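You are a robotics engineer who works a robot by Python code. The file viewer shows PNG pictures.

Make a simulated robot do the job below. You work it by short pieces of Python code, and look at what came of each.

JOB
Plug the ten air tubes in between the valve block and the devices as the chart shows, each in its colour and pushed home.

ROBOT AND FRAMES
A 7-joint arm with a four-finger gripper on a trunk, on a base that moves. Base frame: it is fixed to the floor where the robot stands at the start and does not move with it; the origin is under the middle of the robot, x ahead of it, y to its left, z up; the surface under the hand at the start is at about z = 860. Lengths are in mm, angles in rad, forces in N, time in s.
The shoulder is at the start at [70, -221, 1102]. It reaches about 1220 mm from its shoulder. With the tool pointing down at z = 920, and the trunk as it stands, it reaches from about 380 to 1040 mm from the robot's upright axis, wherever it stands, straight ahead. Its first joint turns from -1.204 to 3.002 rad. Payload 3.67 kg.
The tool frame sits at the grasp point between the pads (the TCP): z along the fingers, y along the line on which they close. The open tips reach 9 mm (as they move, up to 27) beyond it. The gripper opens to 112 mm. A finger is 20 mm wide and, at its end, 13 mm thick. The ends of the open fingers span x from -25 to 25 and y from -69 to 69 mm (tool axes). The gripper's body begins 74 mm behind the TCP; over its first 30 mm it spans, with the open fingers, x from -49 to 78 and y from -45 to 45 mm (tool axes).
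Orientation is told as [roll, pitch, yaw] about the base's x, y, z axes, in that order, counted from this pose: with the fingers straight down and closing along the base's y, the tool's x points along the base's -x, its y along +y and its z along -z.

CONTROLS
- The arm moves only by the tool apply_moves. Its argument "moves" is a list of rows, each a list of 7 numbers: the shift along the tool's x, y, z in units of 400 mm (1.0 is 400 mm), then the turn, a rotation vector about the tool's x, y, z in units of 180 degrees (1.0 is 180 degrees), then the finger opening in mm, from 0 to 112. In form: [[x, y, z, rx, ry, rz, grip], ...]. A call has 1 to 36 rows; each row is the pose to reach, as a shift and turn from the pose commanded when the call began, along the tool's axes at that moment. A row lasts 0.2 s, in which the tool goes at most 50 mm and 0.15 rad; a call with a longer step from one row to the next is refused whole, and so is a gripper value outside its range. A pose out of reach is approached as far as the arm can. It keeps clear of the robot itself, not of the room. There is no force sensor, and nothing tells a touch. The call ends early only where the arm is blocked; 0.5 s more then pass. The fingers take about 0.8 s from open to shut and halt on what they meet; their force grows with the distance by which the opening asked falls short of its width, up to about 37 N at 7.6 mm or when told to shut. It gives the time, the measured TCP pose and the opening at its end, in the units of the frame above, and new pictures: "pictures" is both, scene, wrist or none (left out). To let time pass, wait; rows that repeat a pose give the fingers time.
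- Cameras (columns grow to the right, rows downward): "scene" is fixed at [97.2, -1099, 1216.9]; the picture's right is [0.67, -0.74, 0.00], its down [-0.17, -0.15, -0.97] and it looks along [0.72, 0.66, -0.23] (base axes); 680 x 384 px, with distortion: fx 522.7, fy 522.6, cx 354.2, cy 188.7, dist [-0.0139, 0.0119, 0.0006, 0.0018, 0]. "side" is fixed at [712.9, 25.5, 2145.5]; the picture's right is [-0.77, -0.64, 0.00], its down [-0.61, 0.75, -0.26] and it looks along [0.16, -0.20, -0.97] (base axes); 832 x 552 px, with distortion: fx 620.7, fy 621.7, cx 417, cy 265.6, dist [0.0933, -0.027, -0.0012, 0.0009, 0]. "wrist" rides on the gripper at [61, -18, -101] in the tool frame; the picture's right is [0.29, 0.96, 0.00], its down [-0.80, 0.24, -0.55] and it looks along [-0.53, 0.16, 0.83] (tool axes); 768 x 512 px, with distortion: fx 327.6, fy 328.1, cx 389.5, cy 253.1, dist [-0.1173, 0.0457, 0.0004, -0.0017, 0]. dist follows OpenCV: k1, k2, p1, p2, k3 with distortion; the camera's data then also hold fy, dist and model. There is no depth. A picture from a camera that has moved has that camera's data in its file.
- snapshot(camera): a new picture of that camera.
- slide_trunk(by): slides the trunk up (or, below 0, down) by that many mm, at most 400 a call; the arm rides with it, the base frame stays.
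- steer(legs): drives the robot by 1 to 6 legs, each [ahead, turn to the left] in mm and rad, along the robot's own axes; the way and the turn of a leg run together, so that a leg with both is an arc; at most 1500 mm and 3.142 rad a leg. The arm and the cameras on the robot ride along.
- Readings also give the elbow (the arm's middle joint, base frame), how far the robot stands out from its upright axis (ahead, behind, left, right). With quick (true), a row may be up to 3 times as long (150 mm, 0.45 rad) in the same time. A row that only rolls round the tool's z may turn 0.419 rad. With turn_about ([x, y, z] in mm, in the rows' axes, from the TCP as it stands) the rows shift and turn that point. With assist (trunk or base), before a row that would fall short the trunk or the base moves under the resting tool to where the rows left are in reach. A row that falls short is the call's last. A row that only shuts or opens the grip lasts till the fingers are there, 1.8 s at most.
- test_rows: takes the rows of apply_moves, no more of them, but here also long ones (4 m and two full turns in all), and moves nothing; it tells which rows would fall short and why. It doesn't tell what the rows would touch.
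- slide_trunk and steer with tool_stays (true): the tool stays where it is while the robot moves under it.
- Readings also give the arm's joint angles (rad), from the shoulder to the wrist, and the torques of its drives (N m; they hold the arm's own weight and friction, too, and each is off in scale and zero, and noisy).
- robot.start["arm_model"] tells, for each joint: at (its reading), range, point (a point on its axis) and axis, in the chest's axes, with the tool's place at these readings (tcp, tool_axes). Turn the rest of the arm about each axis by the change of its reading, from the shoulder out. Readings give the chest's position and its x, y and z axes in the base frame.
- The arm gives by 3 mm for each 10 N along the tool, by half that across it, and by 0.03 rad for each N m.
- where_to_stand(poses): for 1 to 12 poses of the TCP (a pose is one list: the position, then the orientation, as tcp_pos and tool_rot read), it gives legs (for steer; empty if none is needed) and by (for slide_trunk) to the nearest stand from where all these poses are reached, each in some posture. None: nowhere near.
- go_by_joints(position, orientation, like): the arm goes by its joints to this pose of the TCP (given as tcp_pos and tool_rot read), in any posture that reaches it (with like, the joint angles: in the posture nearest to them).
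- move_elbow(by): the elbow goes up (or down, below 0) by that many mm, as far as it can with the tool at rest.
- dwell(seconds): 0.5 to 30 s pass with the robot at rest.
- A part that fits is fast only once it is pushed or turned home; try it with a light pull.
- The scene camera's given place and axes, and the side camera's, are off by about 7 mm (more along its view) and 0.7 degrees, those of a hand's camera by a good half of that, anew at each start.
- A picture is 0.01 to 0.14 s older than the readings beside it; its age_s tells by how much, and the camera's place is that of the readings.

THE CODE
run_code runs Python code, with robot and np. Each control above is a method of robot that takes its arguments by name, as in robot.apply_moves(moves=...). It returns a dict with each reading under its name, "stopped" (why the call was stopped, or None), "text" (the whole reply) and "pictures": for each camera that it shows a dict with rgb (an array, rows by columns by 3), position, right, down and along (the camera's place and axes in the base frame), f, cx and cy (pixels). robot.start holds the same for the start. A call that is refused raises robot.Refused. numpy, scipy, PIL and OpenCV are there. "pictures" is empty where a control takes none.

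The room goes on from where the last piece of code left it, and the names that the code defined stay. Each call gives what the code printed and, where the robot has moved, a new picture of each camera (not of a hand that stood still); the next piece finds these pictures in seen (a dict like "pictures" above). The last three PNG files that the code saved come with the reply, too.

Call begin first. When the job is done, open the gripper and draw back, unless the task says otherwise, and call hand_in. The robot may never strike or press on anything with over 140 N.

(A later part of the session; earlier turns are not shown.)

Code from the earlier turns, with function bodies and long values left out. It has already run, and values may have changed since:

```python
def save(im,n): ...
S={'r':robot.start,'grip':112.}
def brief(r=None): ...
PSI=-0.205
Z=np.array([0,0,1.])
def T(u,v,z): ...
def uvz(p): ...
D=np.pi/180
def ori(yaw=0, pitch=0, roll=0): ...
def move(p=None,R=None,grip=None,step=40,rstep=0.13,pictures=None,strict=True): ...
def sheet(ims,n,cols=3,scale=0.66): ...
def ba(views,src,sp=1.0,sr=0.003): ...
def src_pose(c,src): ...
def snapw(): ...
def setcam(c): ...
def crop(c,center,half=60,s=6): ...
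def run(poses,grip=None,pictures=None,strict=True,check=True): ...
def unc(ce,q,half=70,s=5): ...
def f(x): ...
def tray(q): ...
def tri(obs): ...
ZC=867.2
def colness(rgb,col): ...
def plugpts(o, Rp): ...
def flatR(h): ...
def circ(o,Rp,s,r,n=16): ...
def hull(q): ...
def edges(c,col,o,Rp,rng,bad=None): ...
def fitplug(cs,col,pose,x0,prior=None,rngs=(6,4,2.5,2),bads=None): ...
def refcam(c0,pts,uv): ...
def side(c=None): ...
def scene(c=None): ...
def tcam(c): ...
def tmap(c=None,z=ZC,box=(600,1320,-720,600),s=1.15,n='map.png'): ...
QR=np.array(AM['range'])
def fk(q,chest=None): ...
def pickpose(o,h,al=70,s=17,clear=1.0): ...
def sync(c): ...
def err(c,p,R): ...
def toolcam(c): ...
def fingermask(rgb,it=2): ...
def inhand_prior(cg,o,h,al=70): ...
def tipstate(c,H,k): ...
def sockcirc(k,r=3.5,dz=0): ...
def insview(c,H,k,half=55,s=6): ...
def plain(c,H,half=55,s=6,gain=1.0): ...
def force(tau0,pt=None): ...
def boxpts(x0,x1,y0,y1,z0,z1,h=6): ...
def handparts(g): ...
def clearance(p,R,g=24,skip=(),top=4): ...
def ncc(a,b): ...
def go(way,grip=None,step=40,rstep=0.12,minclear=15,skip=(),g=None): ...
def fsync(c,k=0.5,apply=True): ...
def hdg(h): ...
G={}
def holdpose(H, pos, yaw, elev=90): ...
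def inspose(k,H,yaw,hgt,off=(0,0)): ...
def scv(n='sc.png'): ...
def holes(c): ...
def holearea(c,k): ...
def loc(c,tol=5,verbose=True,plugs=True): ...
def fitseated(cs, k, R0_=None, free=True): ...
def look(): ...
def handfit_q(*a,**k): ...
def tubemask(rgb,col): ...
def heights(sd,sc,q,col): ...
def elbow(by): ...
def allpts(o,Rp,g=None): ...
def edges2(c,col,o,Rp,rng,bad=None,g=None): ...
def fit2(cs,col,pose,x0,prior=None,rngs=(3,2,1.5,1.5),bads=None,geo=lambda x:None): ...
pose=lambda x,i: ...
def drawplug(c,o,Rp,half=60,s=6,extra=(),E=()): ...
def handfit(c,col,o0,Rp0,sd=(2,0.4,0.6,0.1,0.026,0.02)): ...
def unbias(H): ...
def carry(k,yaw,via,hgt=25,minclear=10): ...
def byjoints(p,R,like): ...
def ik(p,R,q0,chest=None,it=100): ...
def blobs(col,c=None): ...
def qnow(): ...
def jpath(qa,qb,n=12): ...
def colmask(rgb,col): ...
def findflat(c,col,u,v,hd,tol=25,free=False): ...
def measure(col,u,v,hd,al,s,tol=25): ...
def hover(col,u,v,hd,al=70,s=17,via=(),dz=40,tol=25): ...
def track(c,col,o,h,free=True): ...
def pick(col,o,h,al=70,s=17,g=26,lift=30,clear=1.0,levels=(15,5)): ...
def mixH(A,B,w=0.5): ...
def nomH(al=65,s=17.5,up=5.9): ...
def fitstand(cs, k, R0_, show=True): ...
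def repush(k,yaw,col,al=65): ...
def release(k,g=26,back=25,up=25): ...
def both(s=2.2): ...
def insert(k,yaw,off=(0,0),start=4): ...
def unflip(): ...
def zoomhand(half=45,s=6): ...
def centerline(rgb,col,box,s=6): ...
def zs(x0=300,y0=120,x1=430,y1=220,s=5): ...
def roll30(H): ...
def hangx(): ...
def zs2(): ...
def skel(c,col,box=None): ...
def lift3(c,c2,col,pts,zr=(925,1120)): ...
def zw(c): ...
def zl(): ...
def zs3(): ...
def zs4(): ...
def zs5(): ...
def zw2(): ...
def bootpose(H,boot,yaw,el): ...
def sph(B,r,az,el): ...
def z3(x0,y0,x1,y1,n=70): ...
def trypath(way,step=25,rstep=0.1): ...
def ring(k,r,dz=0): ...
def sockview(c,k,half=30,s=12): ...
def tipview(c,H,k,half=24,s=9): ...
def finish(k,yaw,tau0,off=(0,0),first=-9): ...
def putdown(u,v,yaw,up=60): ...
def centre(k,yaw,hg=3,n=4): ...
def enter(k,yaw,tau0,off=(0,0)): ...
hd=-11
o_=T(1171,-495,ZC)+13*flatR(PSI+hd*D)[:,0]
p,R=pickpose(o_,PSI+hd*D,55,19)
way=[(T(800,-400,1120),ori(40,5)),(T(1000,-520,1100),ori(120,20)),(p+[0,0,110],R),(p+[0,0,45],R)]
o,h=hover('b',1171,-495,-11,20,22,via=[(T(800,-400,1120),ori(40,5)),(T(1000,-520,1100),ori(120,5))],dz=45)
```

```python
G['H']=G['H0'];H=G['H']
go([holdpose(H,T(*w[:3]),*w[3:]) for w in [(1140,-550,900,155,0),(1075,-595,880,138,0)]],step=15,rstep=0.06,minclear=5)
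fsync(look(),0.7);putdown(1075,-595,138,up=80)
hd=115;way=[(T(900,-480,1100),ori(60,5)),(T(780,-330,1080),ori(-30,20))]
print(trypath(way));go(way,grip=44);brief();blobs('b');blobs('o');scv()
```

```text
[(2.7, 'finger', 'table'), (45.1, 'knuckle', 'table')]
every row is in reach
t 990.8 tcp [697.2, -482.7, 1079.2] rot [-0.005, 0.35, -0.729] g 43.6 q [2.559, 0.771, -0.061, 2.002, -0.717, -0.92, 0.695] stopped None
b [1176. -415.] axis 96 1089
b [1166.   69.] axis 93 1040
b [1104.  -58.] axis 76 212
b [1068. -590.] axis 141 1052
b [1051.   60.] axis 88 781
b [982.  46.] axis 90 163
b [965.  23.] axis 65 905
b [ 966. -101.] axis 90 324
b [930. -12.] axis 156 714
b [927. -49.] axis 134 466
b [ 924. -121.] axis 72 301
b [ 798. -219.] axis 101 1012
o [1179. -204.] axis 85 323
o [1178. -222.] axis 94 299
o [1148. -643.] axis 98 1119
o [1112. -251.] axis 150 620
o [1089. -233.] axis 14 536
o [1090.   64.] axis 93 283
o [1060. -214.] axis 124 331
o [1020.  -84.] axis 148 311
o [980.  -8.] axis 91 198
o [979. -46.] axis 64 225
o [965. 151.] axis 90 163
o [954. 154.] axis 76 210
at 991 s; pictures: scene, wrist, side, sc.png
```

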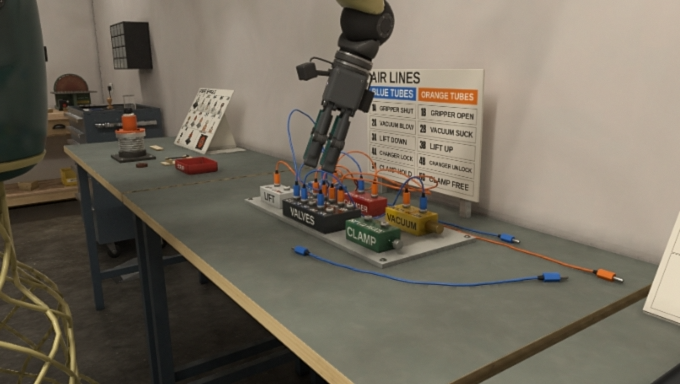

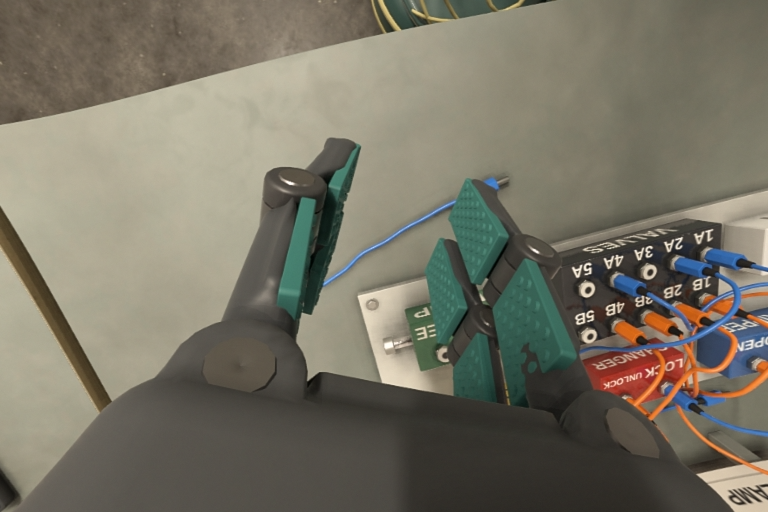

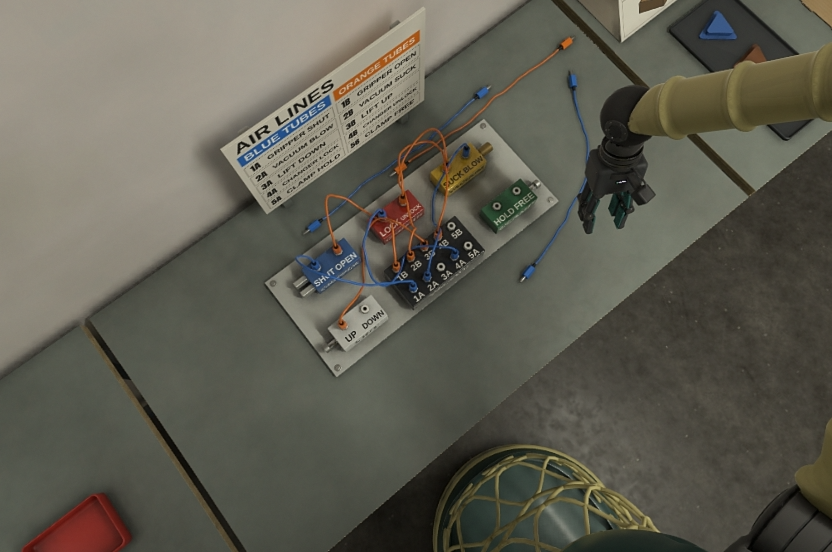

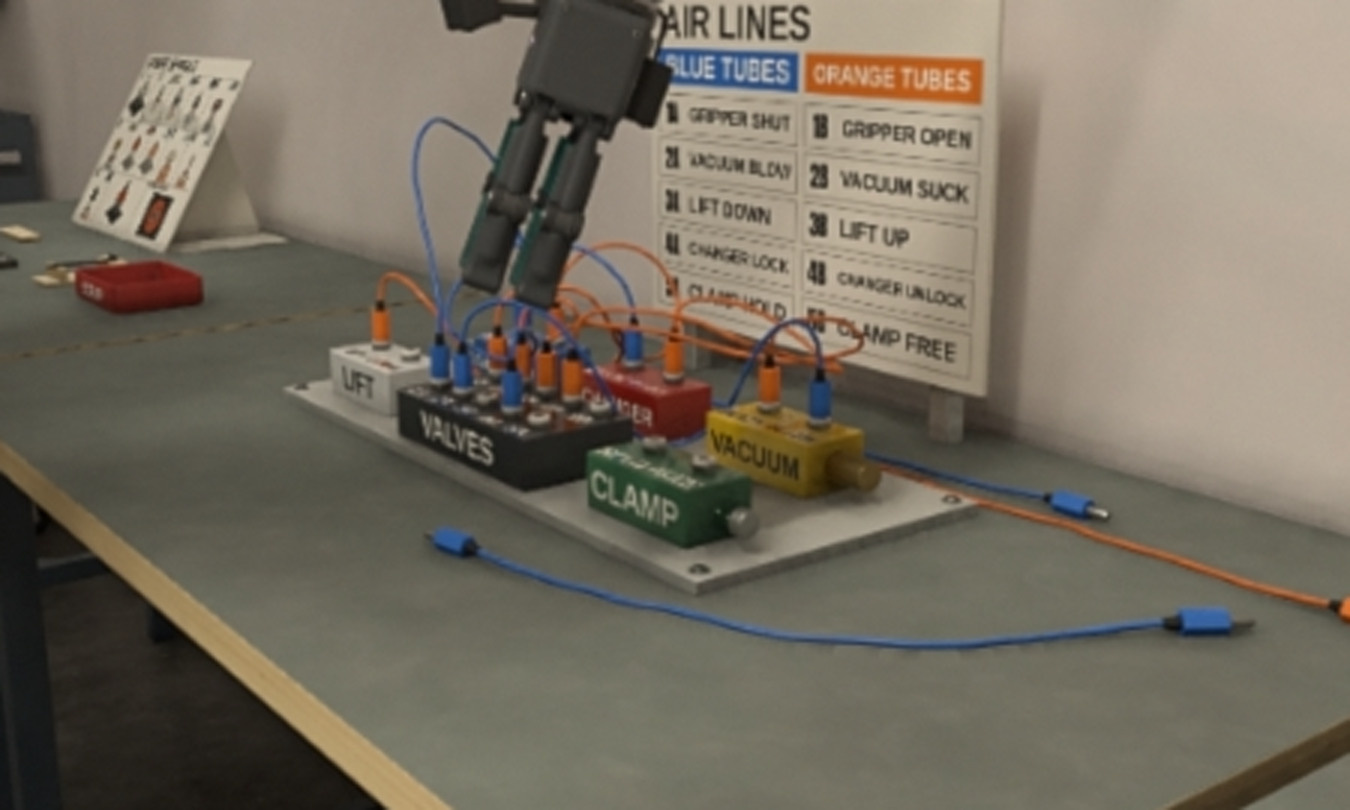

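```python
H=nomH(63,16)
for yaw in (0,-20,-30,-45,-60):
    print(yaw,clearance(*inspose('DOWN',H,yaw,-16),16,skip=['DOWN'],top=3))
o,h=hover('b',798,-219,103,63,18,dz=45)
```

```text
0 [(1.7, 'finger', 'lift'), (13.8, 'finger', 'liftrod'), (21.6, 'knuckle', 'UP')]
-20 [(1.4, 'finger', 'lift'), (9.4, 'finger', 'liftrod'), (13.3, 'knuckle', 'UP')]
-30 [(1.4, 'finger', 'lift'), (9.3, 'knuckle', 'UP'), (9.4, 'finger', 'liftrod')]
-45 [(1.2, 'knuckle', 'UP'), (1.4, 'finger', 'lift'), (6.3, 'finger', 'UP')]
-60 [(-2.8, 'finger', 'UP'), (-1.1, 'knuckle', 'UP'), (1.4, 'finger', 'lift')]
t 994.3 tcp [735.9, -393.9, 940.6] rot [-0.007, 1.097, -1.557] g 43.6 q [1.932, 1.042, 0.325, 1.735, 0.026, -1.011, 0.726] stopped None
elbow [ 581. -545. 1428.]
plug front [ 796.3 -203.5  867.2] heading 100.7 res 0.12 117
  free fit: shift [ 0.  -0.2 -0. ] yaw,pitch,roll [-0.2  1.7 -1.1] res 0.09
clear [(20.8, 'knuckle', 'table'), (29.8, 'body', 'table'), (31.5, 'body', 'plate')]
at 994 s; pictures: scene, wrist, side, a.png
```

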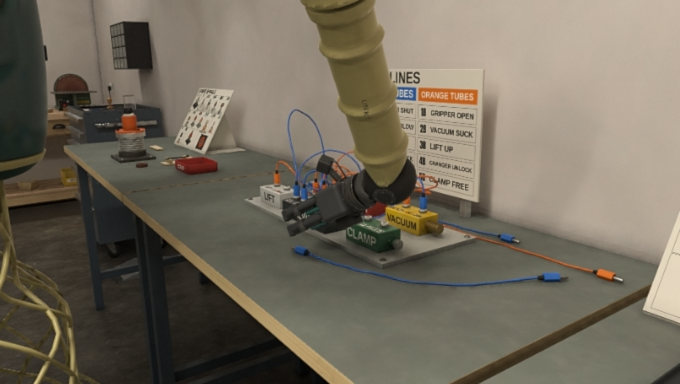

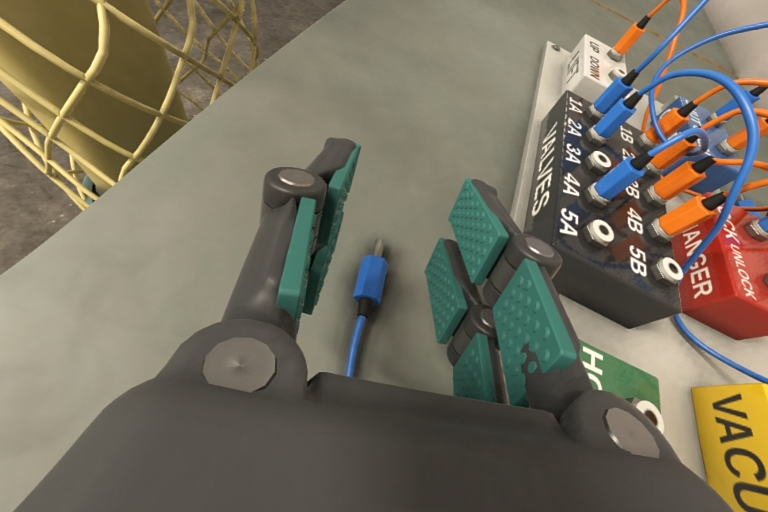

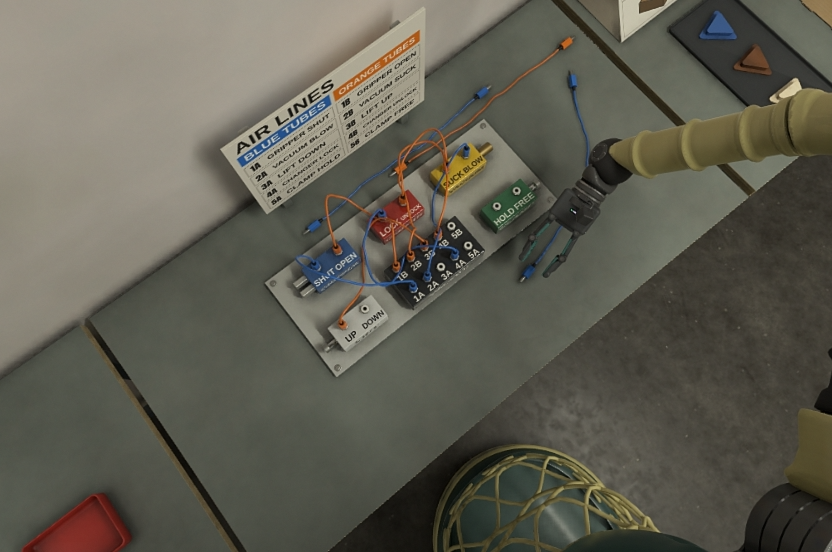

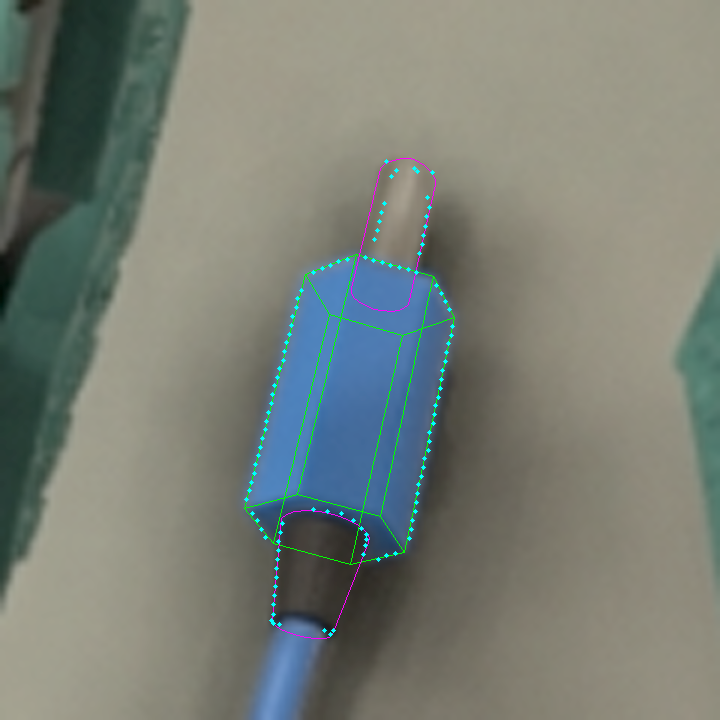

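```python
print(clearance(*pickpose(o,h,65,18),26,skip=[('finger','table')]))
pick('b',o,h,65,18,g=26,lift=15,levels=(18,6))
G['H']=mixH(G['H'],G['H0'],0.5);H=G['H']
for yaw in (-20,-30,-40): print(yaw,clearance(*inspose('DOWN',H,yaw,-16),22,skip=['DOWN'],top=3))
go([holdpose(H,T(*w[:3]),*w[3:]) for w in [(765,-120,890,-68,5),(730,-20,900,-68,15),(715,90,905,-72,25)]],step=15,rstep=0.06,minclear=8);brief()
scv()
```

```text
[(19.3, 'knuckle', 'table'), (25.9, 'body', 'table'), (28.7, 'body', 'plate'), (34.9, 'knuckle', 'plate')]
plug front [ 796.4 -203.4  867.2] heading 100.9 res 0.14 n 128 | free dz -0.0 ypr [-0.1  0.4 -1.8] res 0.11
 err (array([1.18, 2.57, 0.52]), array([-0.0011,  0.0011,  0.0047]))
plug front [ 796.1 -203.6  867.2] heading 100.8 res 0.12 n 130 | free dz 0.3 ypr [-0.   0.2 -1.6] res 0.11
 err (array([ 0.33, -1.24, -0.07]), array([-0.0021,  0.0015, -0.0012]))
 err (array([-0.74,  0.14,  0.42]), array([-0.0023,  0.0016,  0.0008])) F [ 0.8  2.1 -1.9]
plug front [ 796.1 -203.4  867.2] heading 100.7 res 0.14 n 126 | free dz 0.2 ypr [-0.1  0.6 -2.2] res 0.11
width 15.9
width 15.9
hand: shift [-0.16 -0.28 -0.17] turn deg [-0.6 -0.3  0.7] res 0.16 79 tip [-5.6  -0.14 53.84]
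-20 [(4.7, 'finger', 'lift'), (12.8, 'finger', 'liftrod'), (15.8, 'knuckle', 'UP')]
-30 [(4.7, 'finger', 'lift'), (12.1, 'finger', 'UP'), (12.1, 'knuckle', 'UP')]
-40 [(4.6, 'finger', 'lift'), (6.4, 'finger', 'UP'), (7.3, 'knuckle', 'UP')]
t 1004.2 tcp [718.1, -73.4, 941.2] rot [-0.001, 0.701, -1.461] g 15.9 q [1.932, 0.501, 0.443, 2.19, 0.084, -0.143, 0.986] stopped None
at 1004 s; pictures: scene, wrist, side, a.png, sc.png
```

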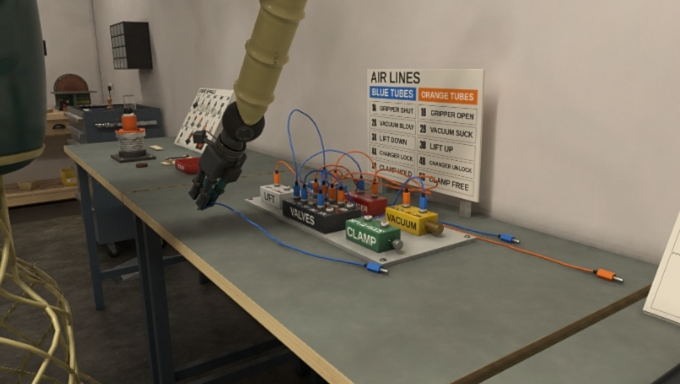

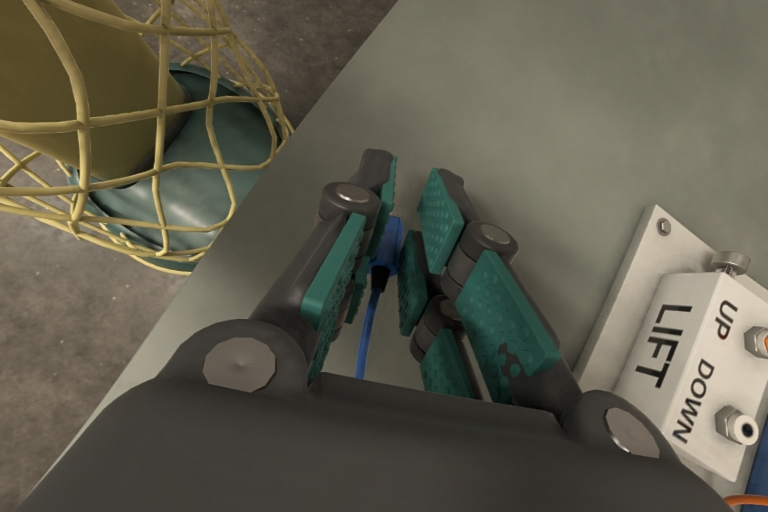

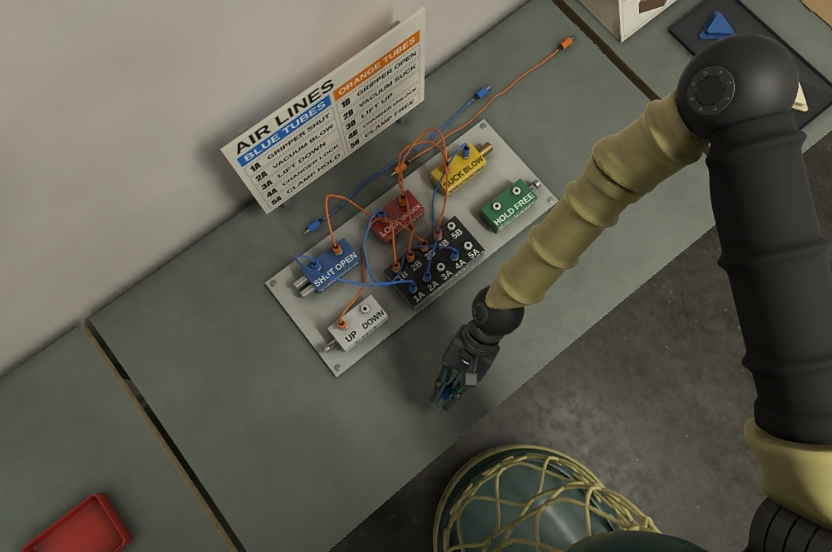

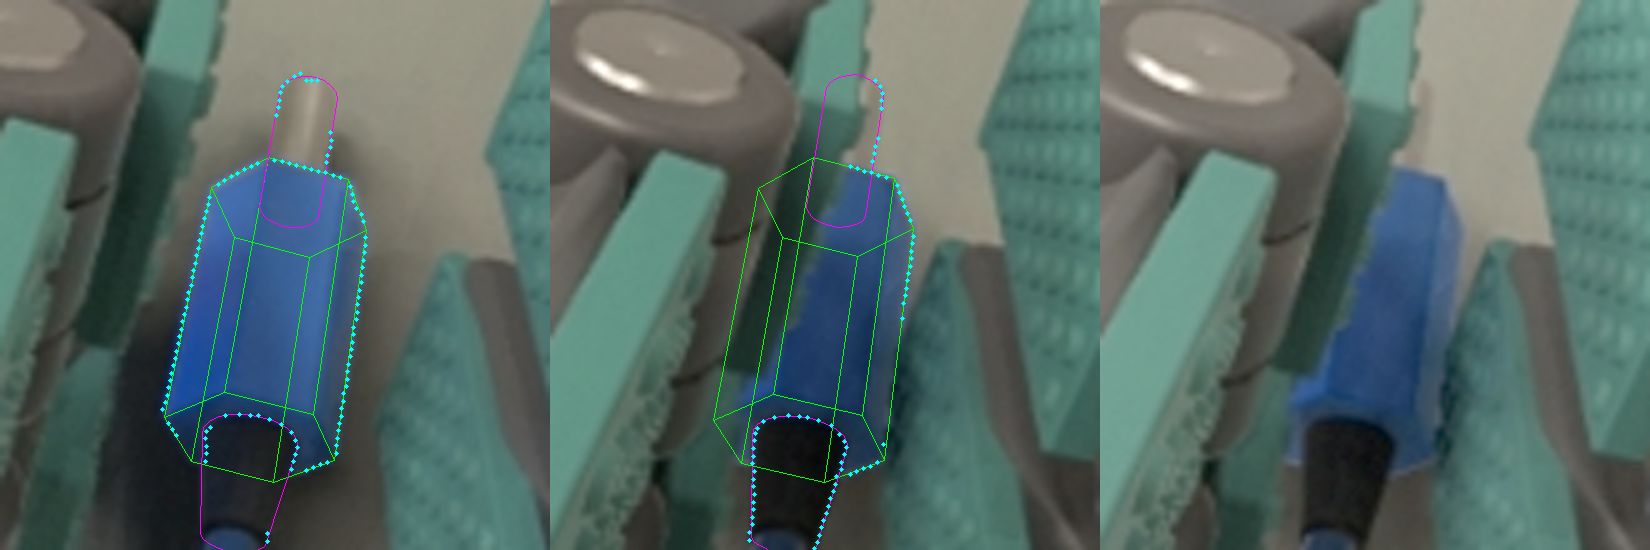

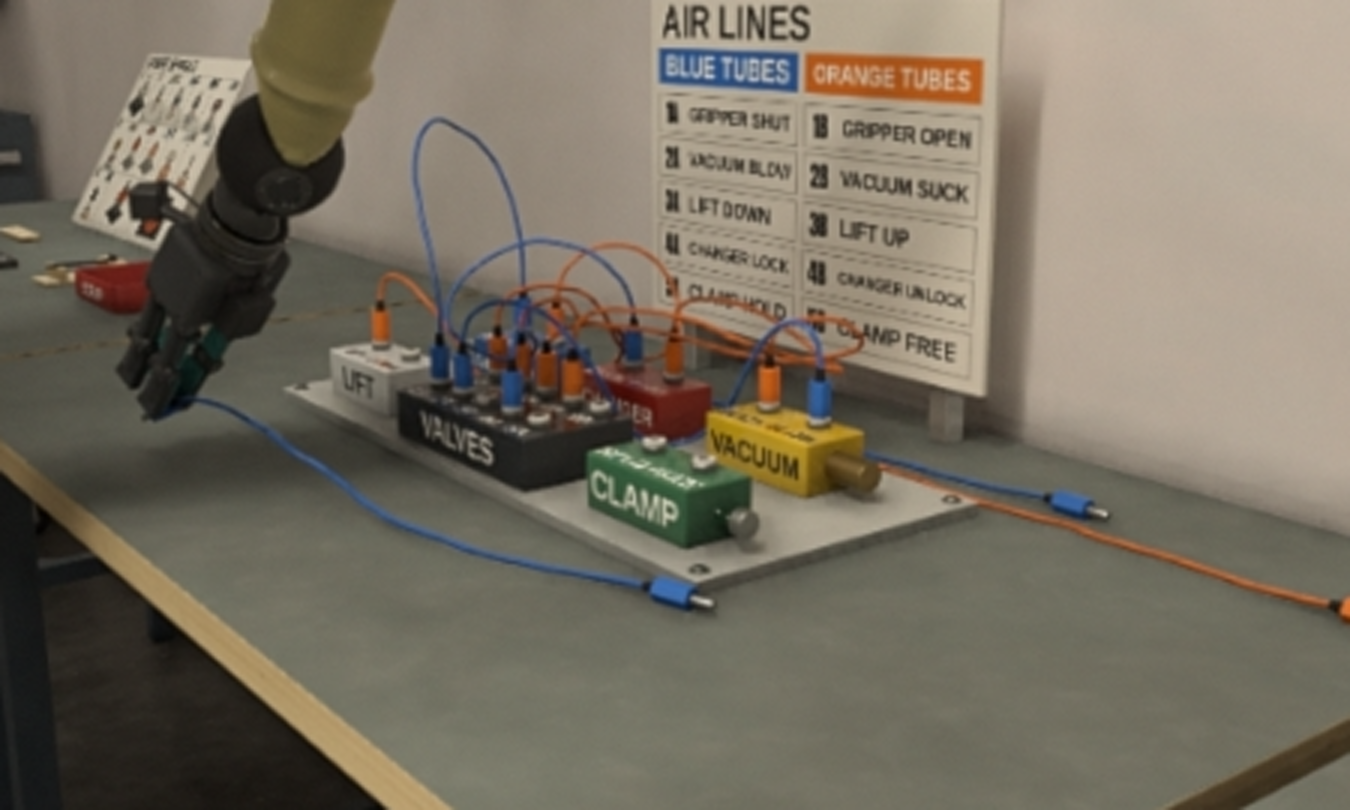

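```python
go([holdpose(H,T(*w[:3]),*w[3:]) for w in [(700,130,900,-70,45),(690,200,900,-72,55)]],step=15,rstep=0.06,minclear=8);brief()
c=carry('DOWN',-35,[(780,175,925,-75,68),(870,125,955,-60,82),(925,105,953,-42,88)],hgt=14,minclear=3)
save(both(),'x.png')
```

```text
t 1007.4 tcp [714.4, 61.2, 941.4] rot [0.004, 0.176, -1.459] g 15.9 q [2.183, -0.305, 0.459, 2.201, 0.463, 0.082, 1.304] stopped None
final clear [(4.6, 'finger', 'lift'), (9.9, 'knuckle', 'UP'), (12.4, 'finger', 'UP')]
t 1012.9 tcp [926.0, -74.1, 980.0] rot [0.008, -0.441, -0.824] g 15.9 q [2.119, -0.101, 0.482, 1.936, 1.445, 0.702, -0.604] stopped None
elbow [ 766.  -31. 1615.]
(array([ 0.17561776, -0.10169529, 14.93147898]), array([-0.04,  0.07])) 8
hand: shift [-0.26 -0.21 -0.13] turn deg [-0.1 -0.5  0.5] res 0.13 69 tip [-5.52 -0.07 53.7 ]
was [-5.48 -0.1  53.75]
at 1014 s; pictures: scene, wrist, side, sc.png, b.png, x.png
```

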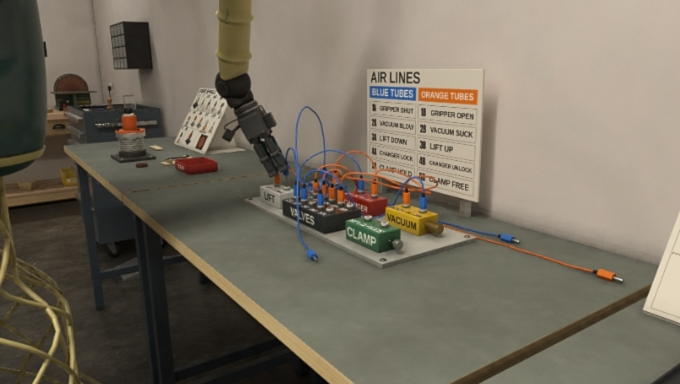

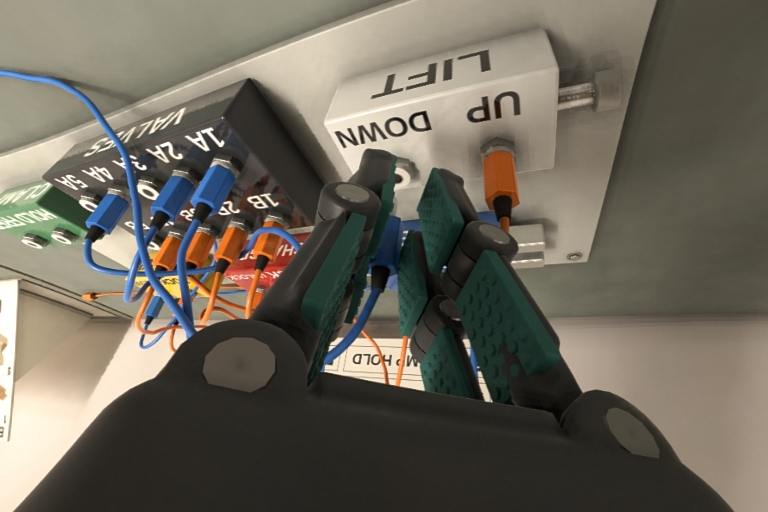

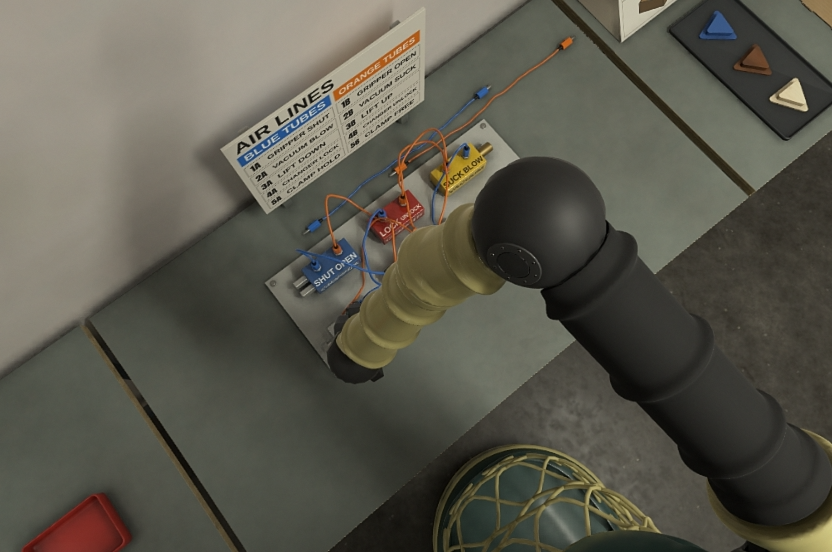

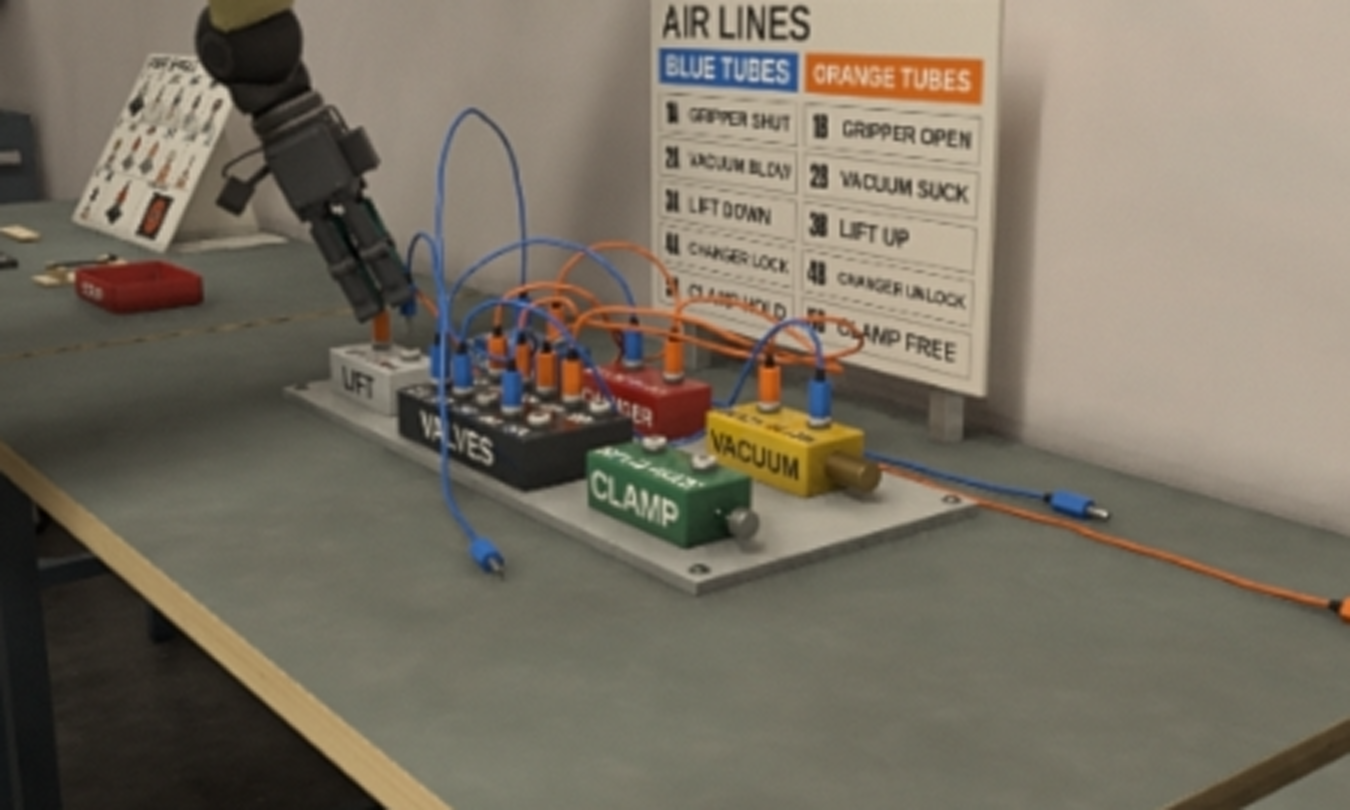

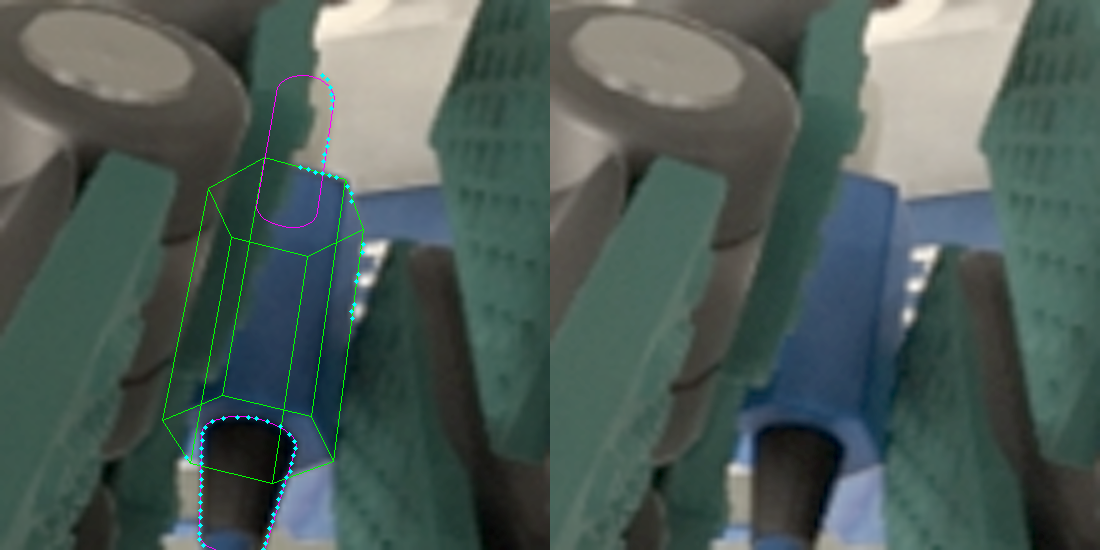

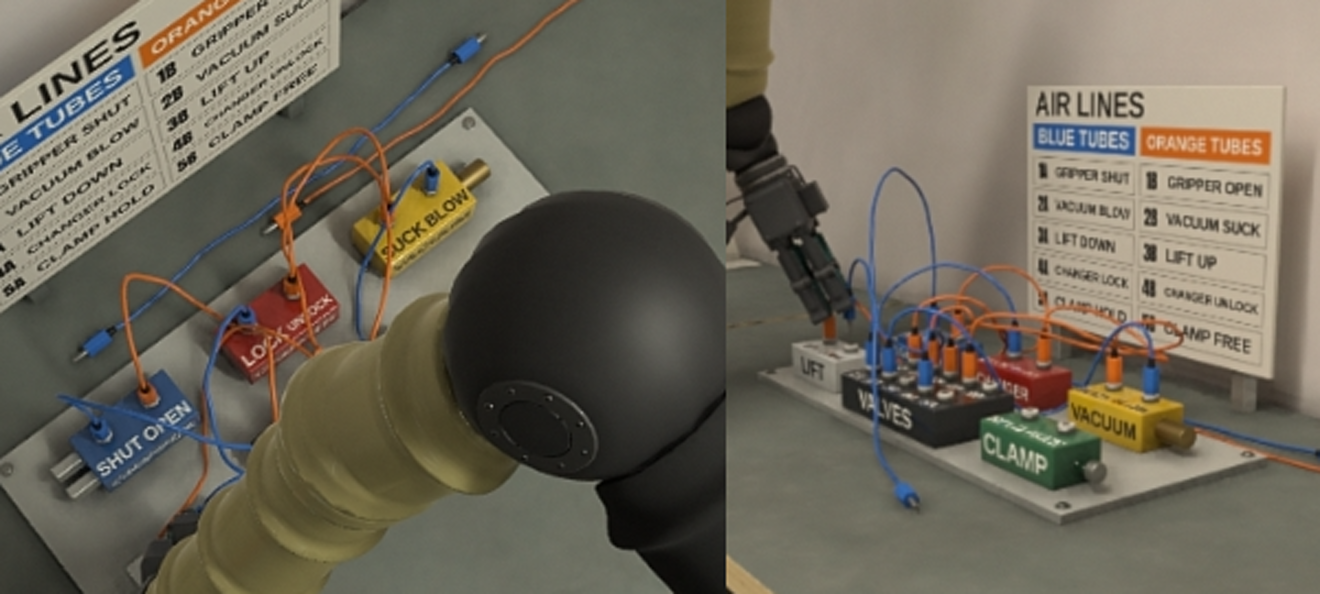

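```python
G['H']=mixH(G['H'],G['H3'],0.4)
ok=insert('DOWN',-35)
if ok:
    c=release('DOWN',22,25,25);sheet([G['seat']],'b.png',1,1)
```

```text
above [-0.46 -0.7   4.46] [ 0.21 -0.02] 7
above [ 0.45 -0.33  3.99] [ 0.18 -0.04] 8
-4 tip [ 0.69 -0.46 -3.74] refit [ 0.93 -0.5  -3.68] F [-1.3  0.7  1.5] w 15.9 n 9
-9 tip [ 0.7  -0.42 -6.31] refit [ 0.97 -0.39 -6.34] F [-1.  -1.5  5.8] w 15.9 n 10
-24 tip [  0.74  -0.48 -16.63] refit [  0.84  -0.46 -16.81] F [-2.1 -2.3 19.7] w 15.9 n 9
-13.5 tip [  0.64  -0.36 -16.56] refit [  0.66  -0.29 -16.48] F [ 1.1  0.6 -7.8] w 15.9 n 9
-23 tip [  0.85  -0.47 -16.78] refit [  0.94  -0.5  -16.94] F [-1.5 -1.9 15.1] w 15.9 n 9
DOWN HOME
DOWN offset [ 0.04 -0.04  0.31] roll 40.4 tilt [-0.7 -1.1] res 0.16 75
at 1025 s; pictures: scene, wrist, side, a.png, b.png
```

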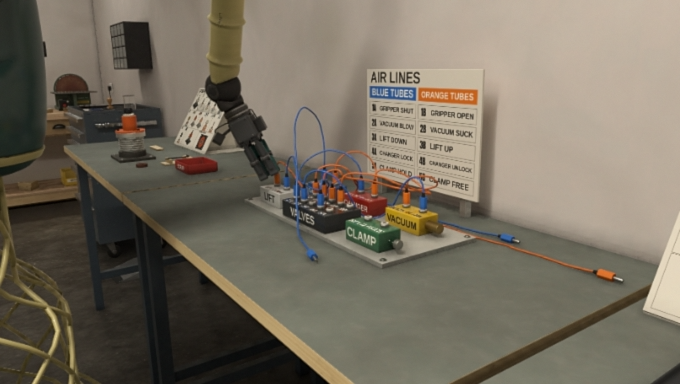

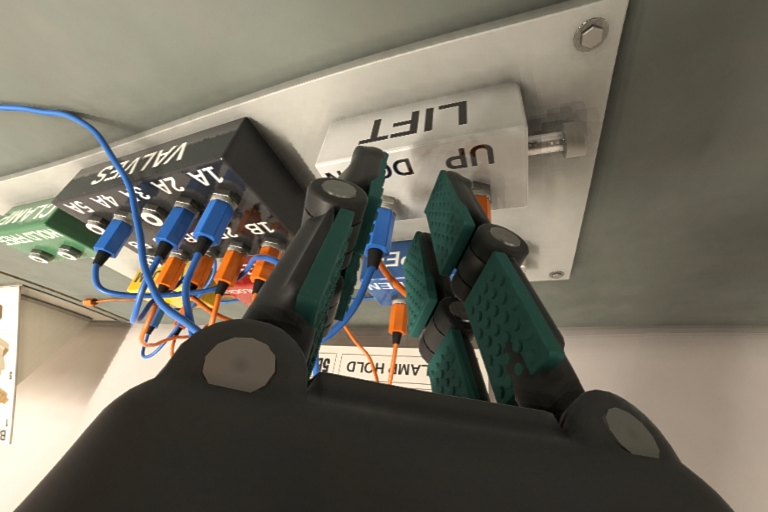

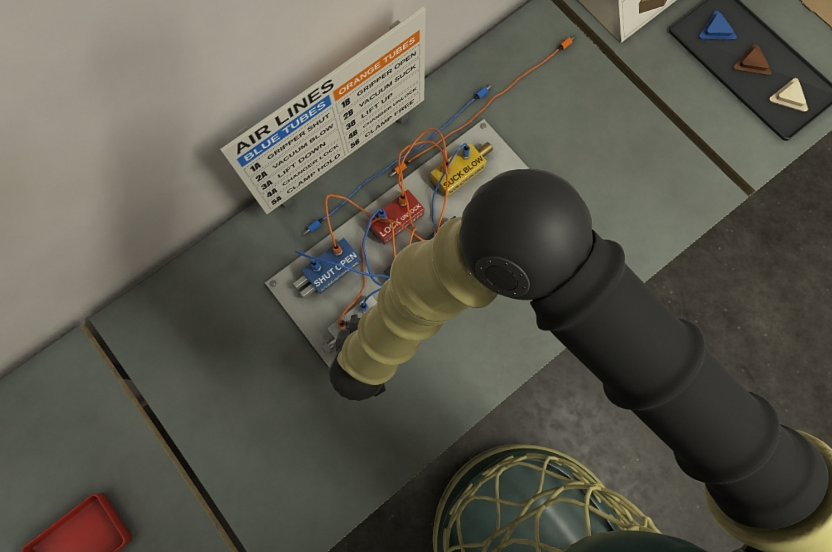

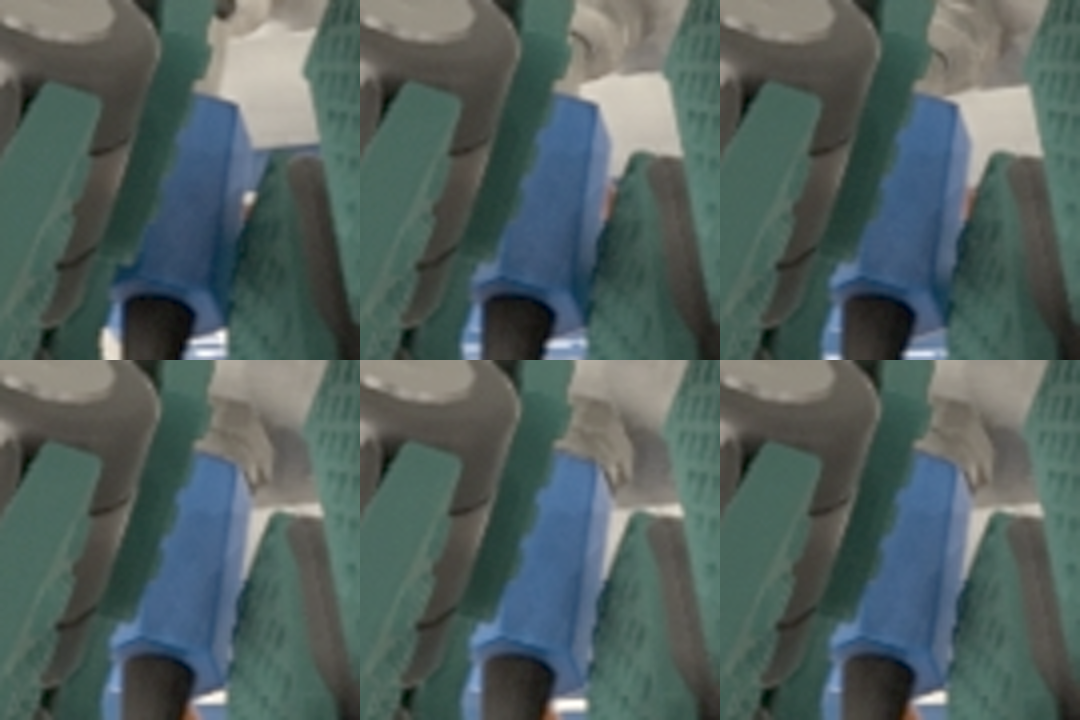

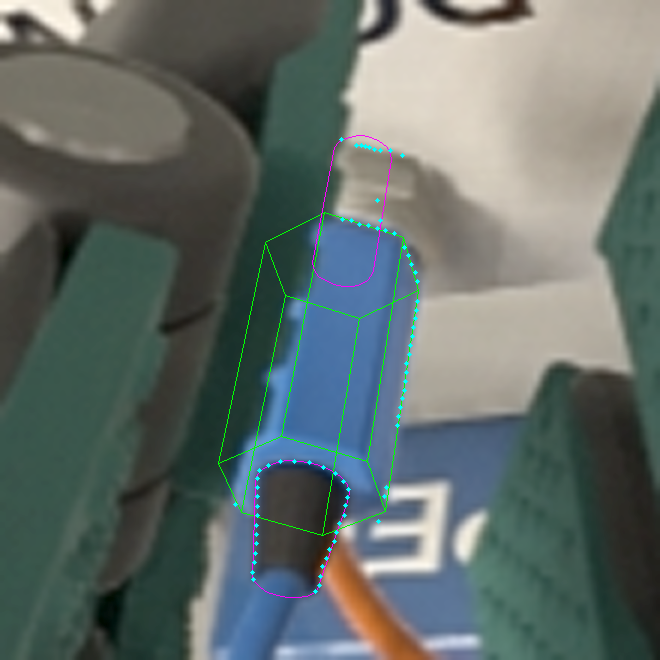

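```python
move(S['p']+G['x']*50+20*Z,step=15)
go([(T(760,220,1120),ori(-45,10))],grip=44);brief();print(uvz(S['r']['elbow']).round())
q=qnow()
for qb in (q*[1,1,1,1,0,0,0]+[0,0,0,0,-1.2,-0.5,q[4]+q[6]+1.2],):
    p,R,_,_=fk(qb);print(qb.round(2),uvz(p).round(),uvz(R[:,2]).round(2),jpath(q,qb,9))
blobs('b');save(both(),'x.png')
```

```text
t 1027.7 tcp [788.6, 61.4, 1119.3] rot [-0.002, 0.174, -0.993] g 43.9 q [2.149, 0.225, 0.909, 2.101, 2.072, 0.775, -0.899] stopped None
[ 754. -187. 1633.]
[ 2.15  0.22  0.91  2.1  -1.2  -0.5   2.37] [ 781.  277. 1132.] [-0.02  0.38 -0.93] [([759.0, 219.0, 1119.0], (203.3, 'finger', 'UP')), ([816.0, 255.0, 1127.0], (192.9, 'finger', 'UP')), ([845.0, 298.0, 1151.0], (211.4, 'finger', 'UP')), ([842.0, 337.0, 1179.0], (257.0, 'finger', 'UP')), ([816.0, 361.0, 1196.0], (286.8, 'finger', 'table')), ([781.0, 364.0, 1196.0], (287.8, 'finger', 'table')), ([756.0, 345.0, 1180.0], (273.0, 'finger', 'table')), ([754.0, 313.0, 1154.0], (250.6, 'finger', 'table')), ([781.0, 277.0, 1132.0], (228.3, 'finger', 'UP'))]
b [1177. -415.] axis 96 1091
b [1166.   69.] axis 94 1009
b [1104.  113.] axis 43 367
b [1104.  -58.] axis 64 226
b [1083.   47.] axis 168 1438
b [1090.  122.] axis 90 177
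b [1050.   70.] axis 90 191
b [ 967. -102.] axis 90 363
b [963.  15.] axis 115 352
b [950.  -3.] axis 58 306
b [ 801. -251.] axis 81 899
at 1028 s; pictures: scene, wrist, side, x.png
```

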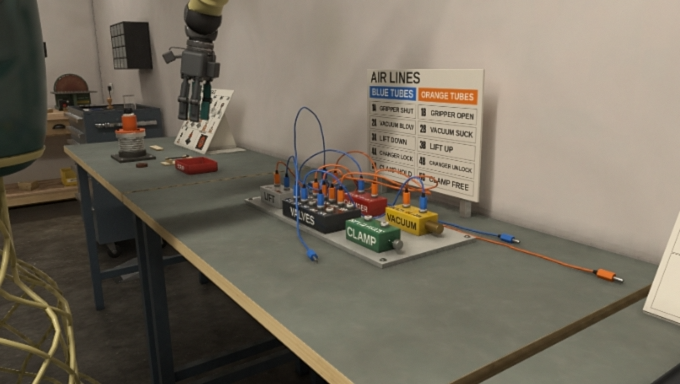

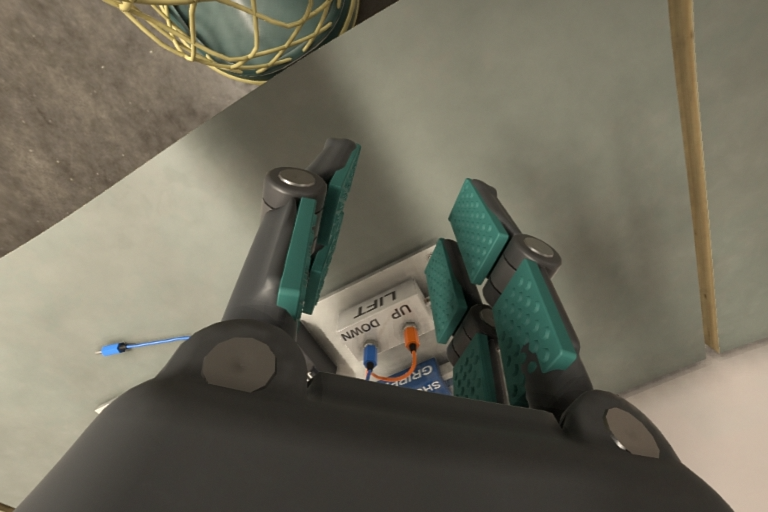

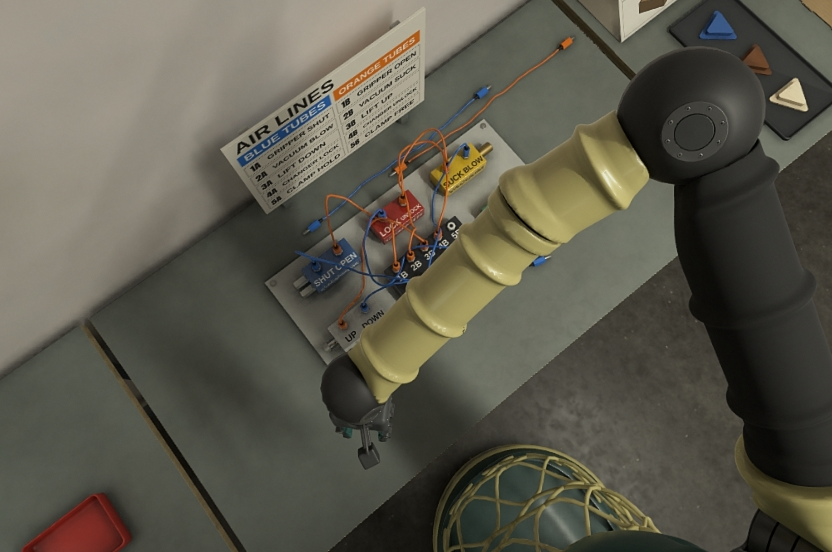

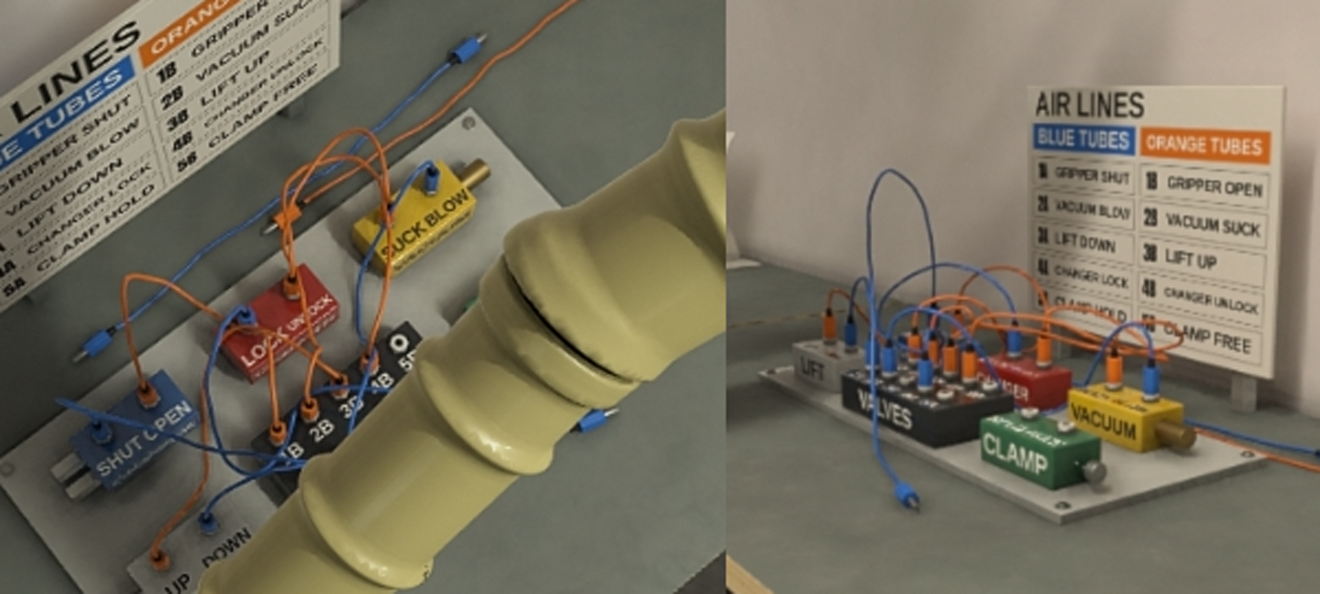

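```python
byjoints(p,R,qb);fsync(look(),1)
for al,s in((60,18.5),(58,19),(55,19)):
    H=nomH(al,s)
    print(al,[(yaw,clearance(*inspose('3A',H,yaw,-16),16,skip=['3A'],top=2)) for yaw in(0,5)])
hd=-102;o_=T(801,-251,ZC)+13*flatR(PSI+hd*D)[:,0];p,R=pickpose(o_,PSI+hd*D,58,19);print(clearance(p,R,26,skip=['table']))
way=[(T(720,50,1130),ori(0,5)),(T(740,-200,1080),ori(75,25)),(p+T(-30,0,110),R),(p+[0,0,50],R)]
print(trypath(way));go(way,grip=44);brief();print('elbow',uvz(S['r']['elbow']).round())
o,h=measure('b',801,-251,-102,58,19);save(both(),'x.png')
```

```text
t 1033.7 tcp [822.1, 112.0, 1132.5] rot [0.253, 0.305, -1.0] g 43.9 q [2.196, 0.187, 0.859, 2.101, -1.117, -0.438, 2.313] stopped None
elbow [ 744. -167. 1652.]
60 [(0, [(6.9, 'finger', '2A'), (6.9, 'finger', '4A')]), (5, [(6.1, 'finger', '4A'), (6.3, 'finger', 'valve')])]
58 [(0, [(6.3, 'finger', 'valve'), (6.9, 'finger', '2A')]), (5, [(5.3, 'finger', 'valve'), (6.1, 'finger', '4A')])]
55 [(0, [(4.1, 'finger', 'valve'), (6.9, 'finger', '2A')]), (5, [(3.2, 'finger', 'valve'), (6.1, 'finger', '4A')])]
[(20.4, 'body', 'valve'), (30.2, 'body', '4A'), (32.6, 'knuckle', 'valve'), (34.2, 'knuckle', 'plate')]
every row is in reach
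t 1039.7 tcp [738.4, -399.3, 946.9] rot [-0.006, 1.015, 1.151] g 43.9 q [1.883, 0.368, 0.391, 1.965, -1.585, -1.499, 0.065] stopped None
elbow [ 785. -274. 1490.]
plug front [ 799.2 -261.7  867.2] heading -105.6 res 0.13 130
  free fit: shift [-0.1 -0.1 -1.2] yaw,pitch,roll [-0.2  3.6 -2.2] res 0.15
clear [(12.7, 'body', 'valve'), (20.0, 'body', '4A'), (24.3, 'knuckle', 'table')]
at 1040 s; pictures: scene, wrist, side, a.png, x.png
```

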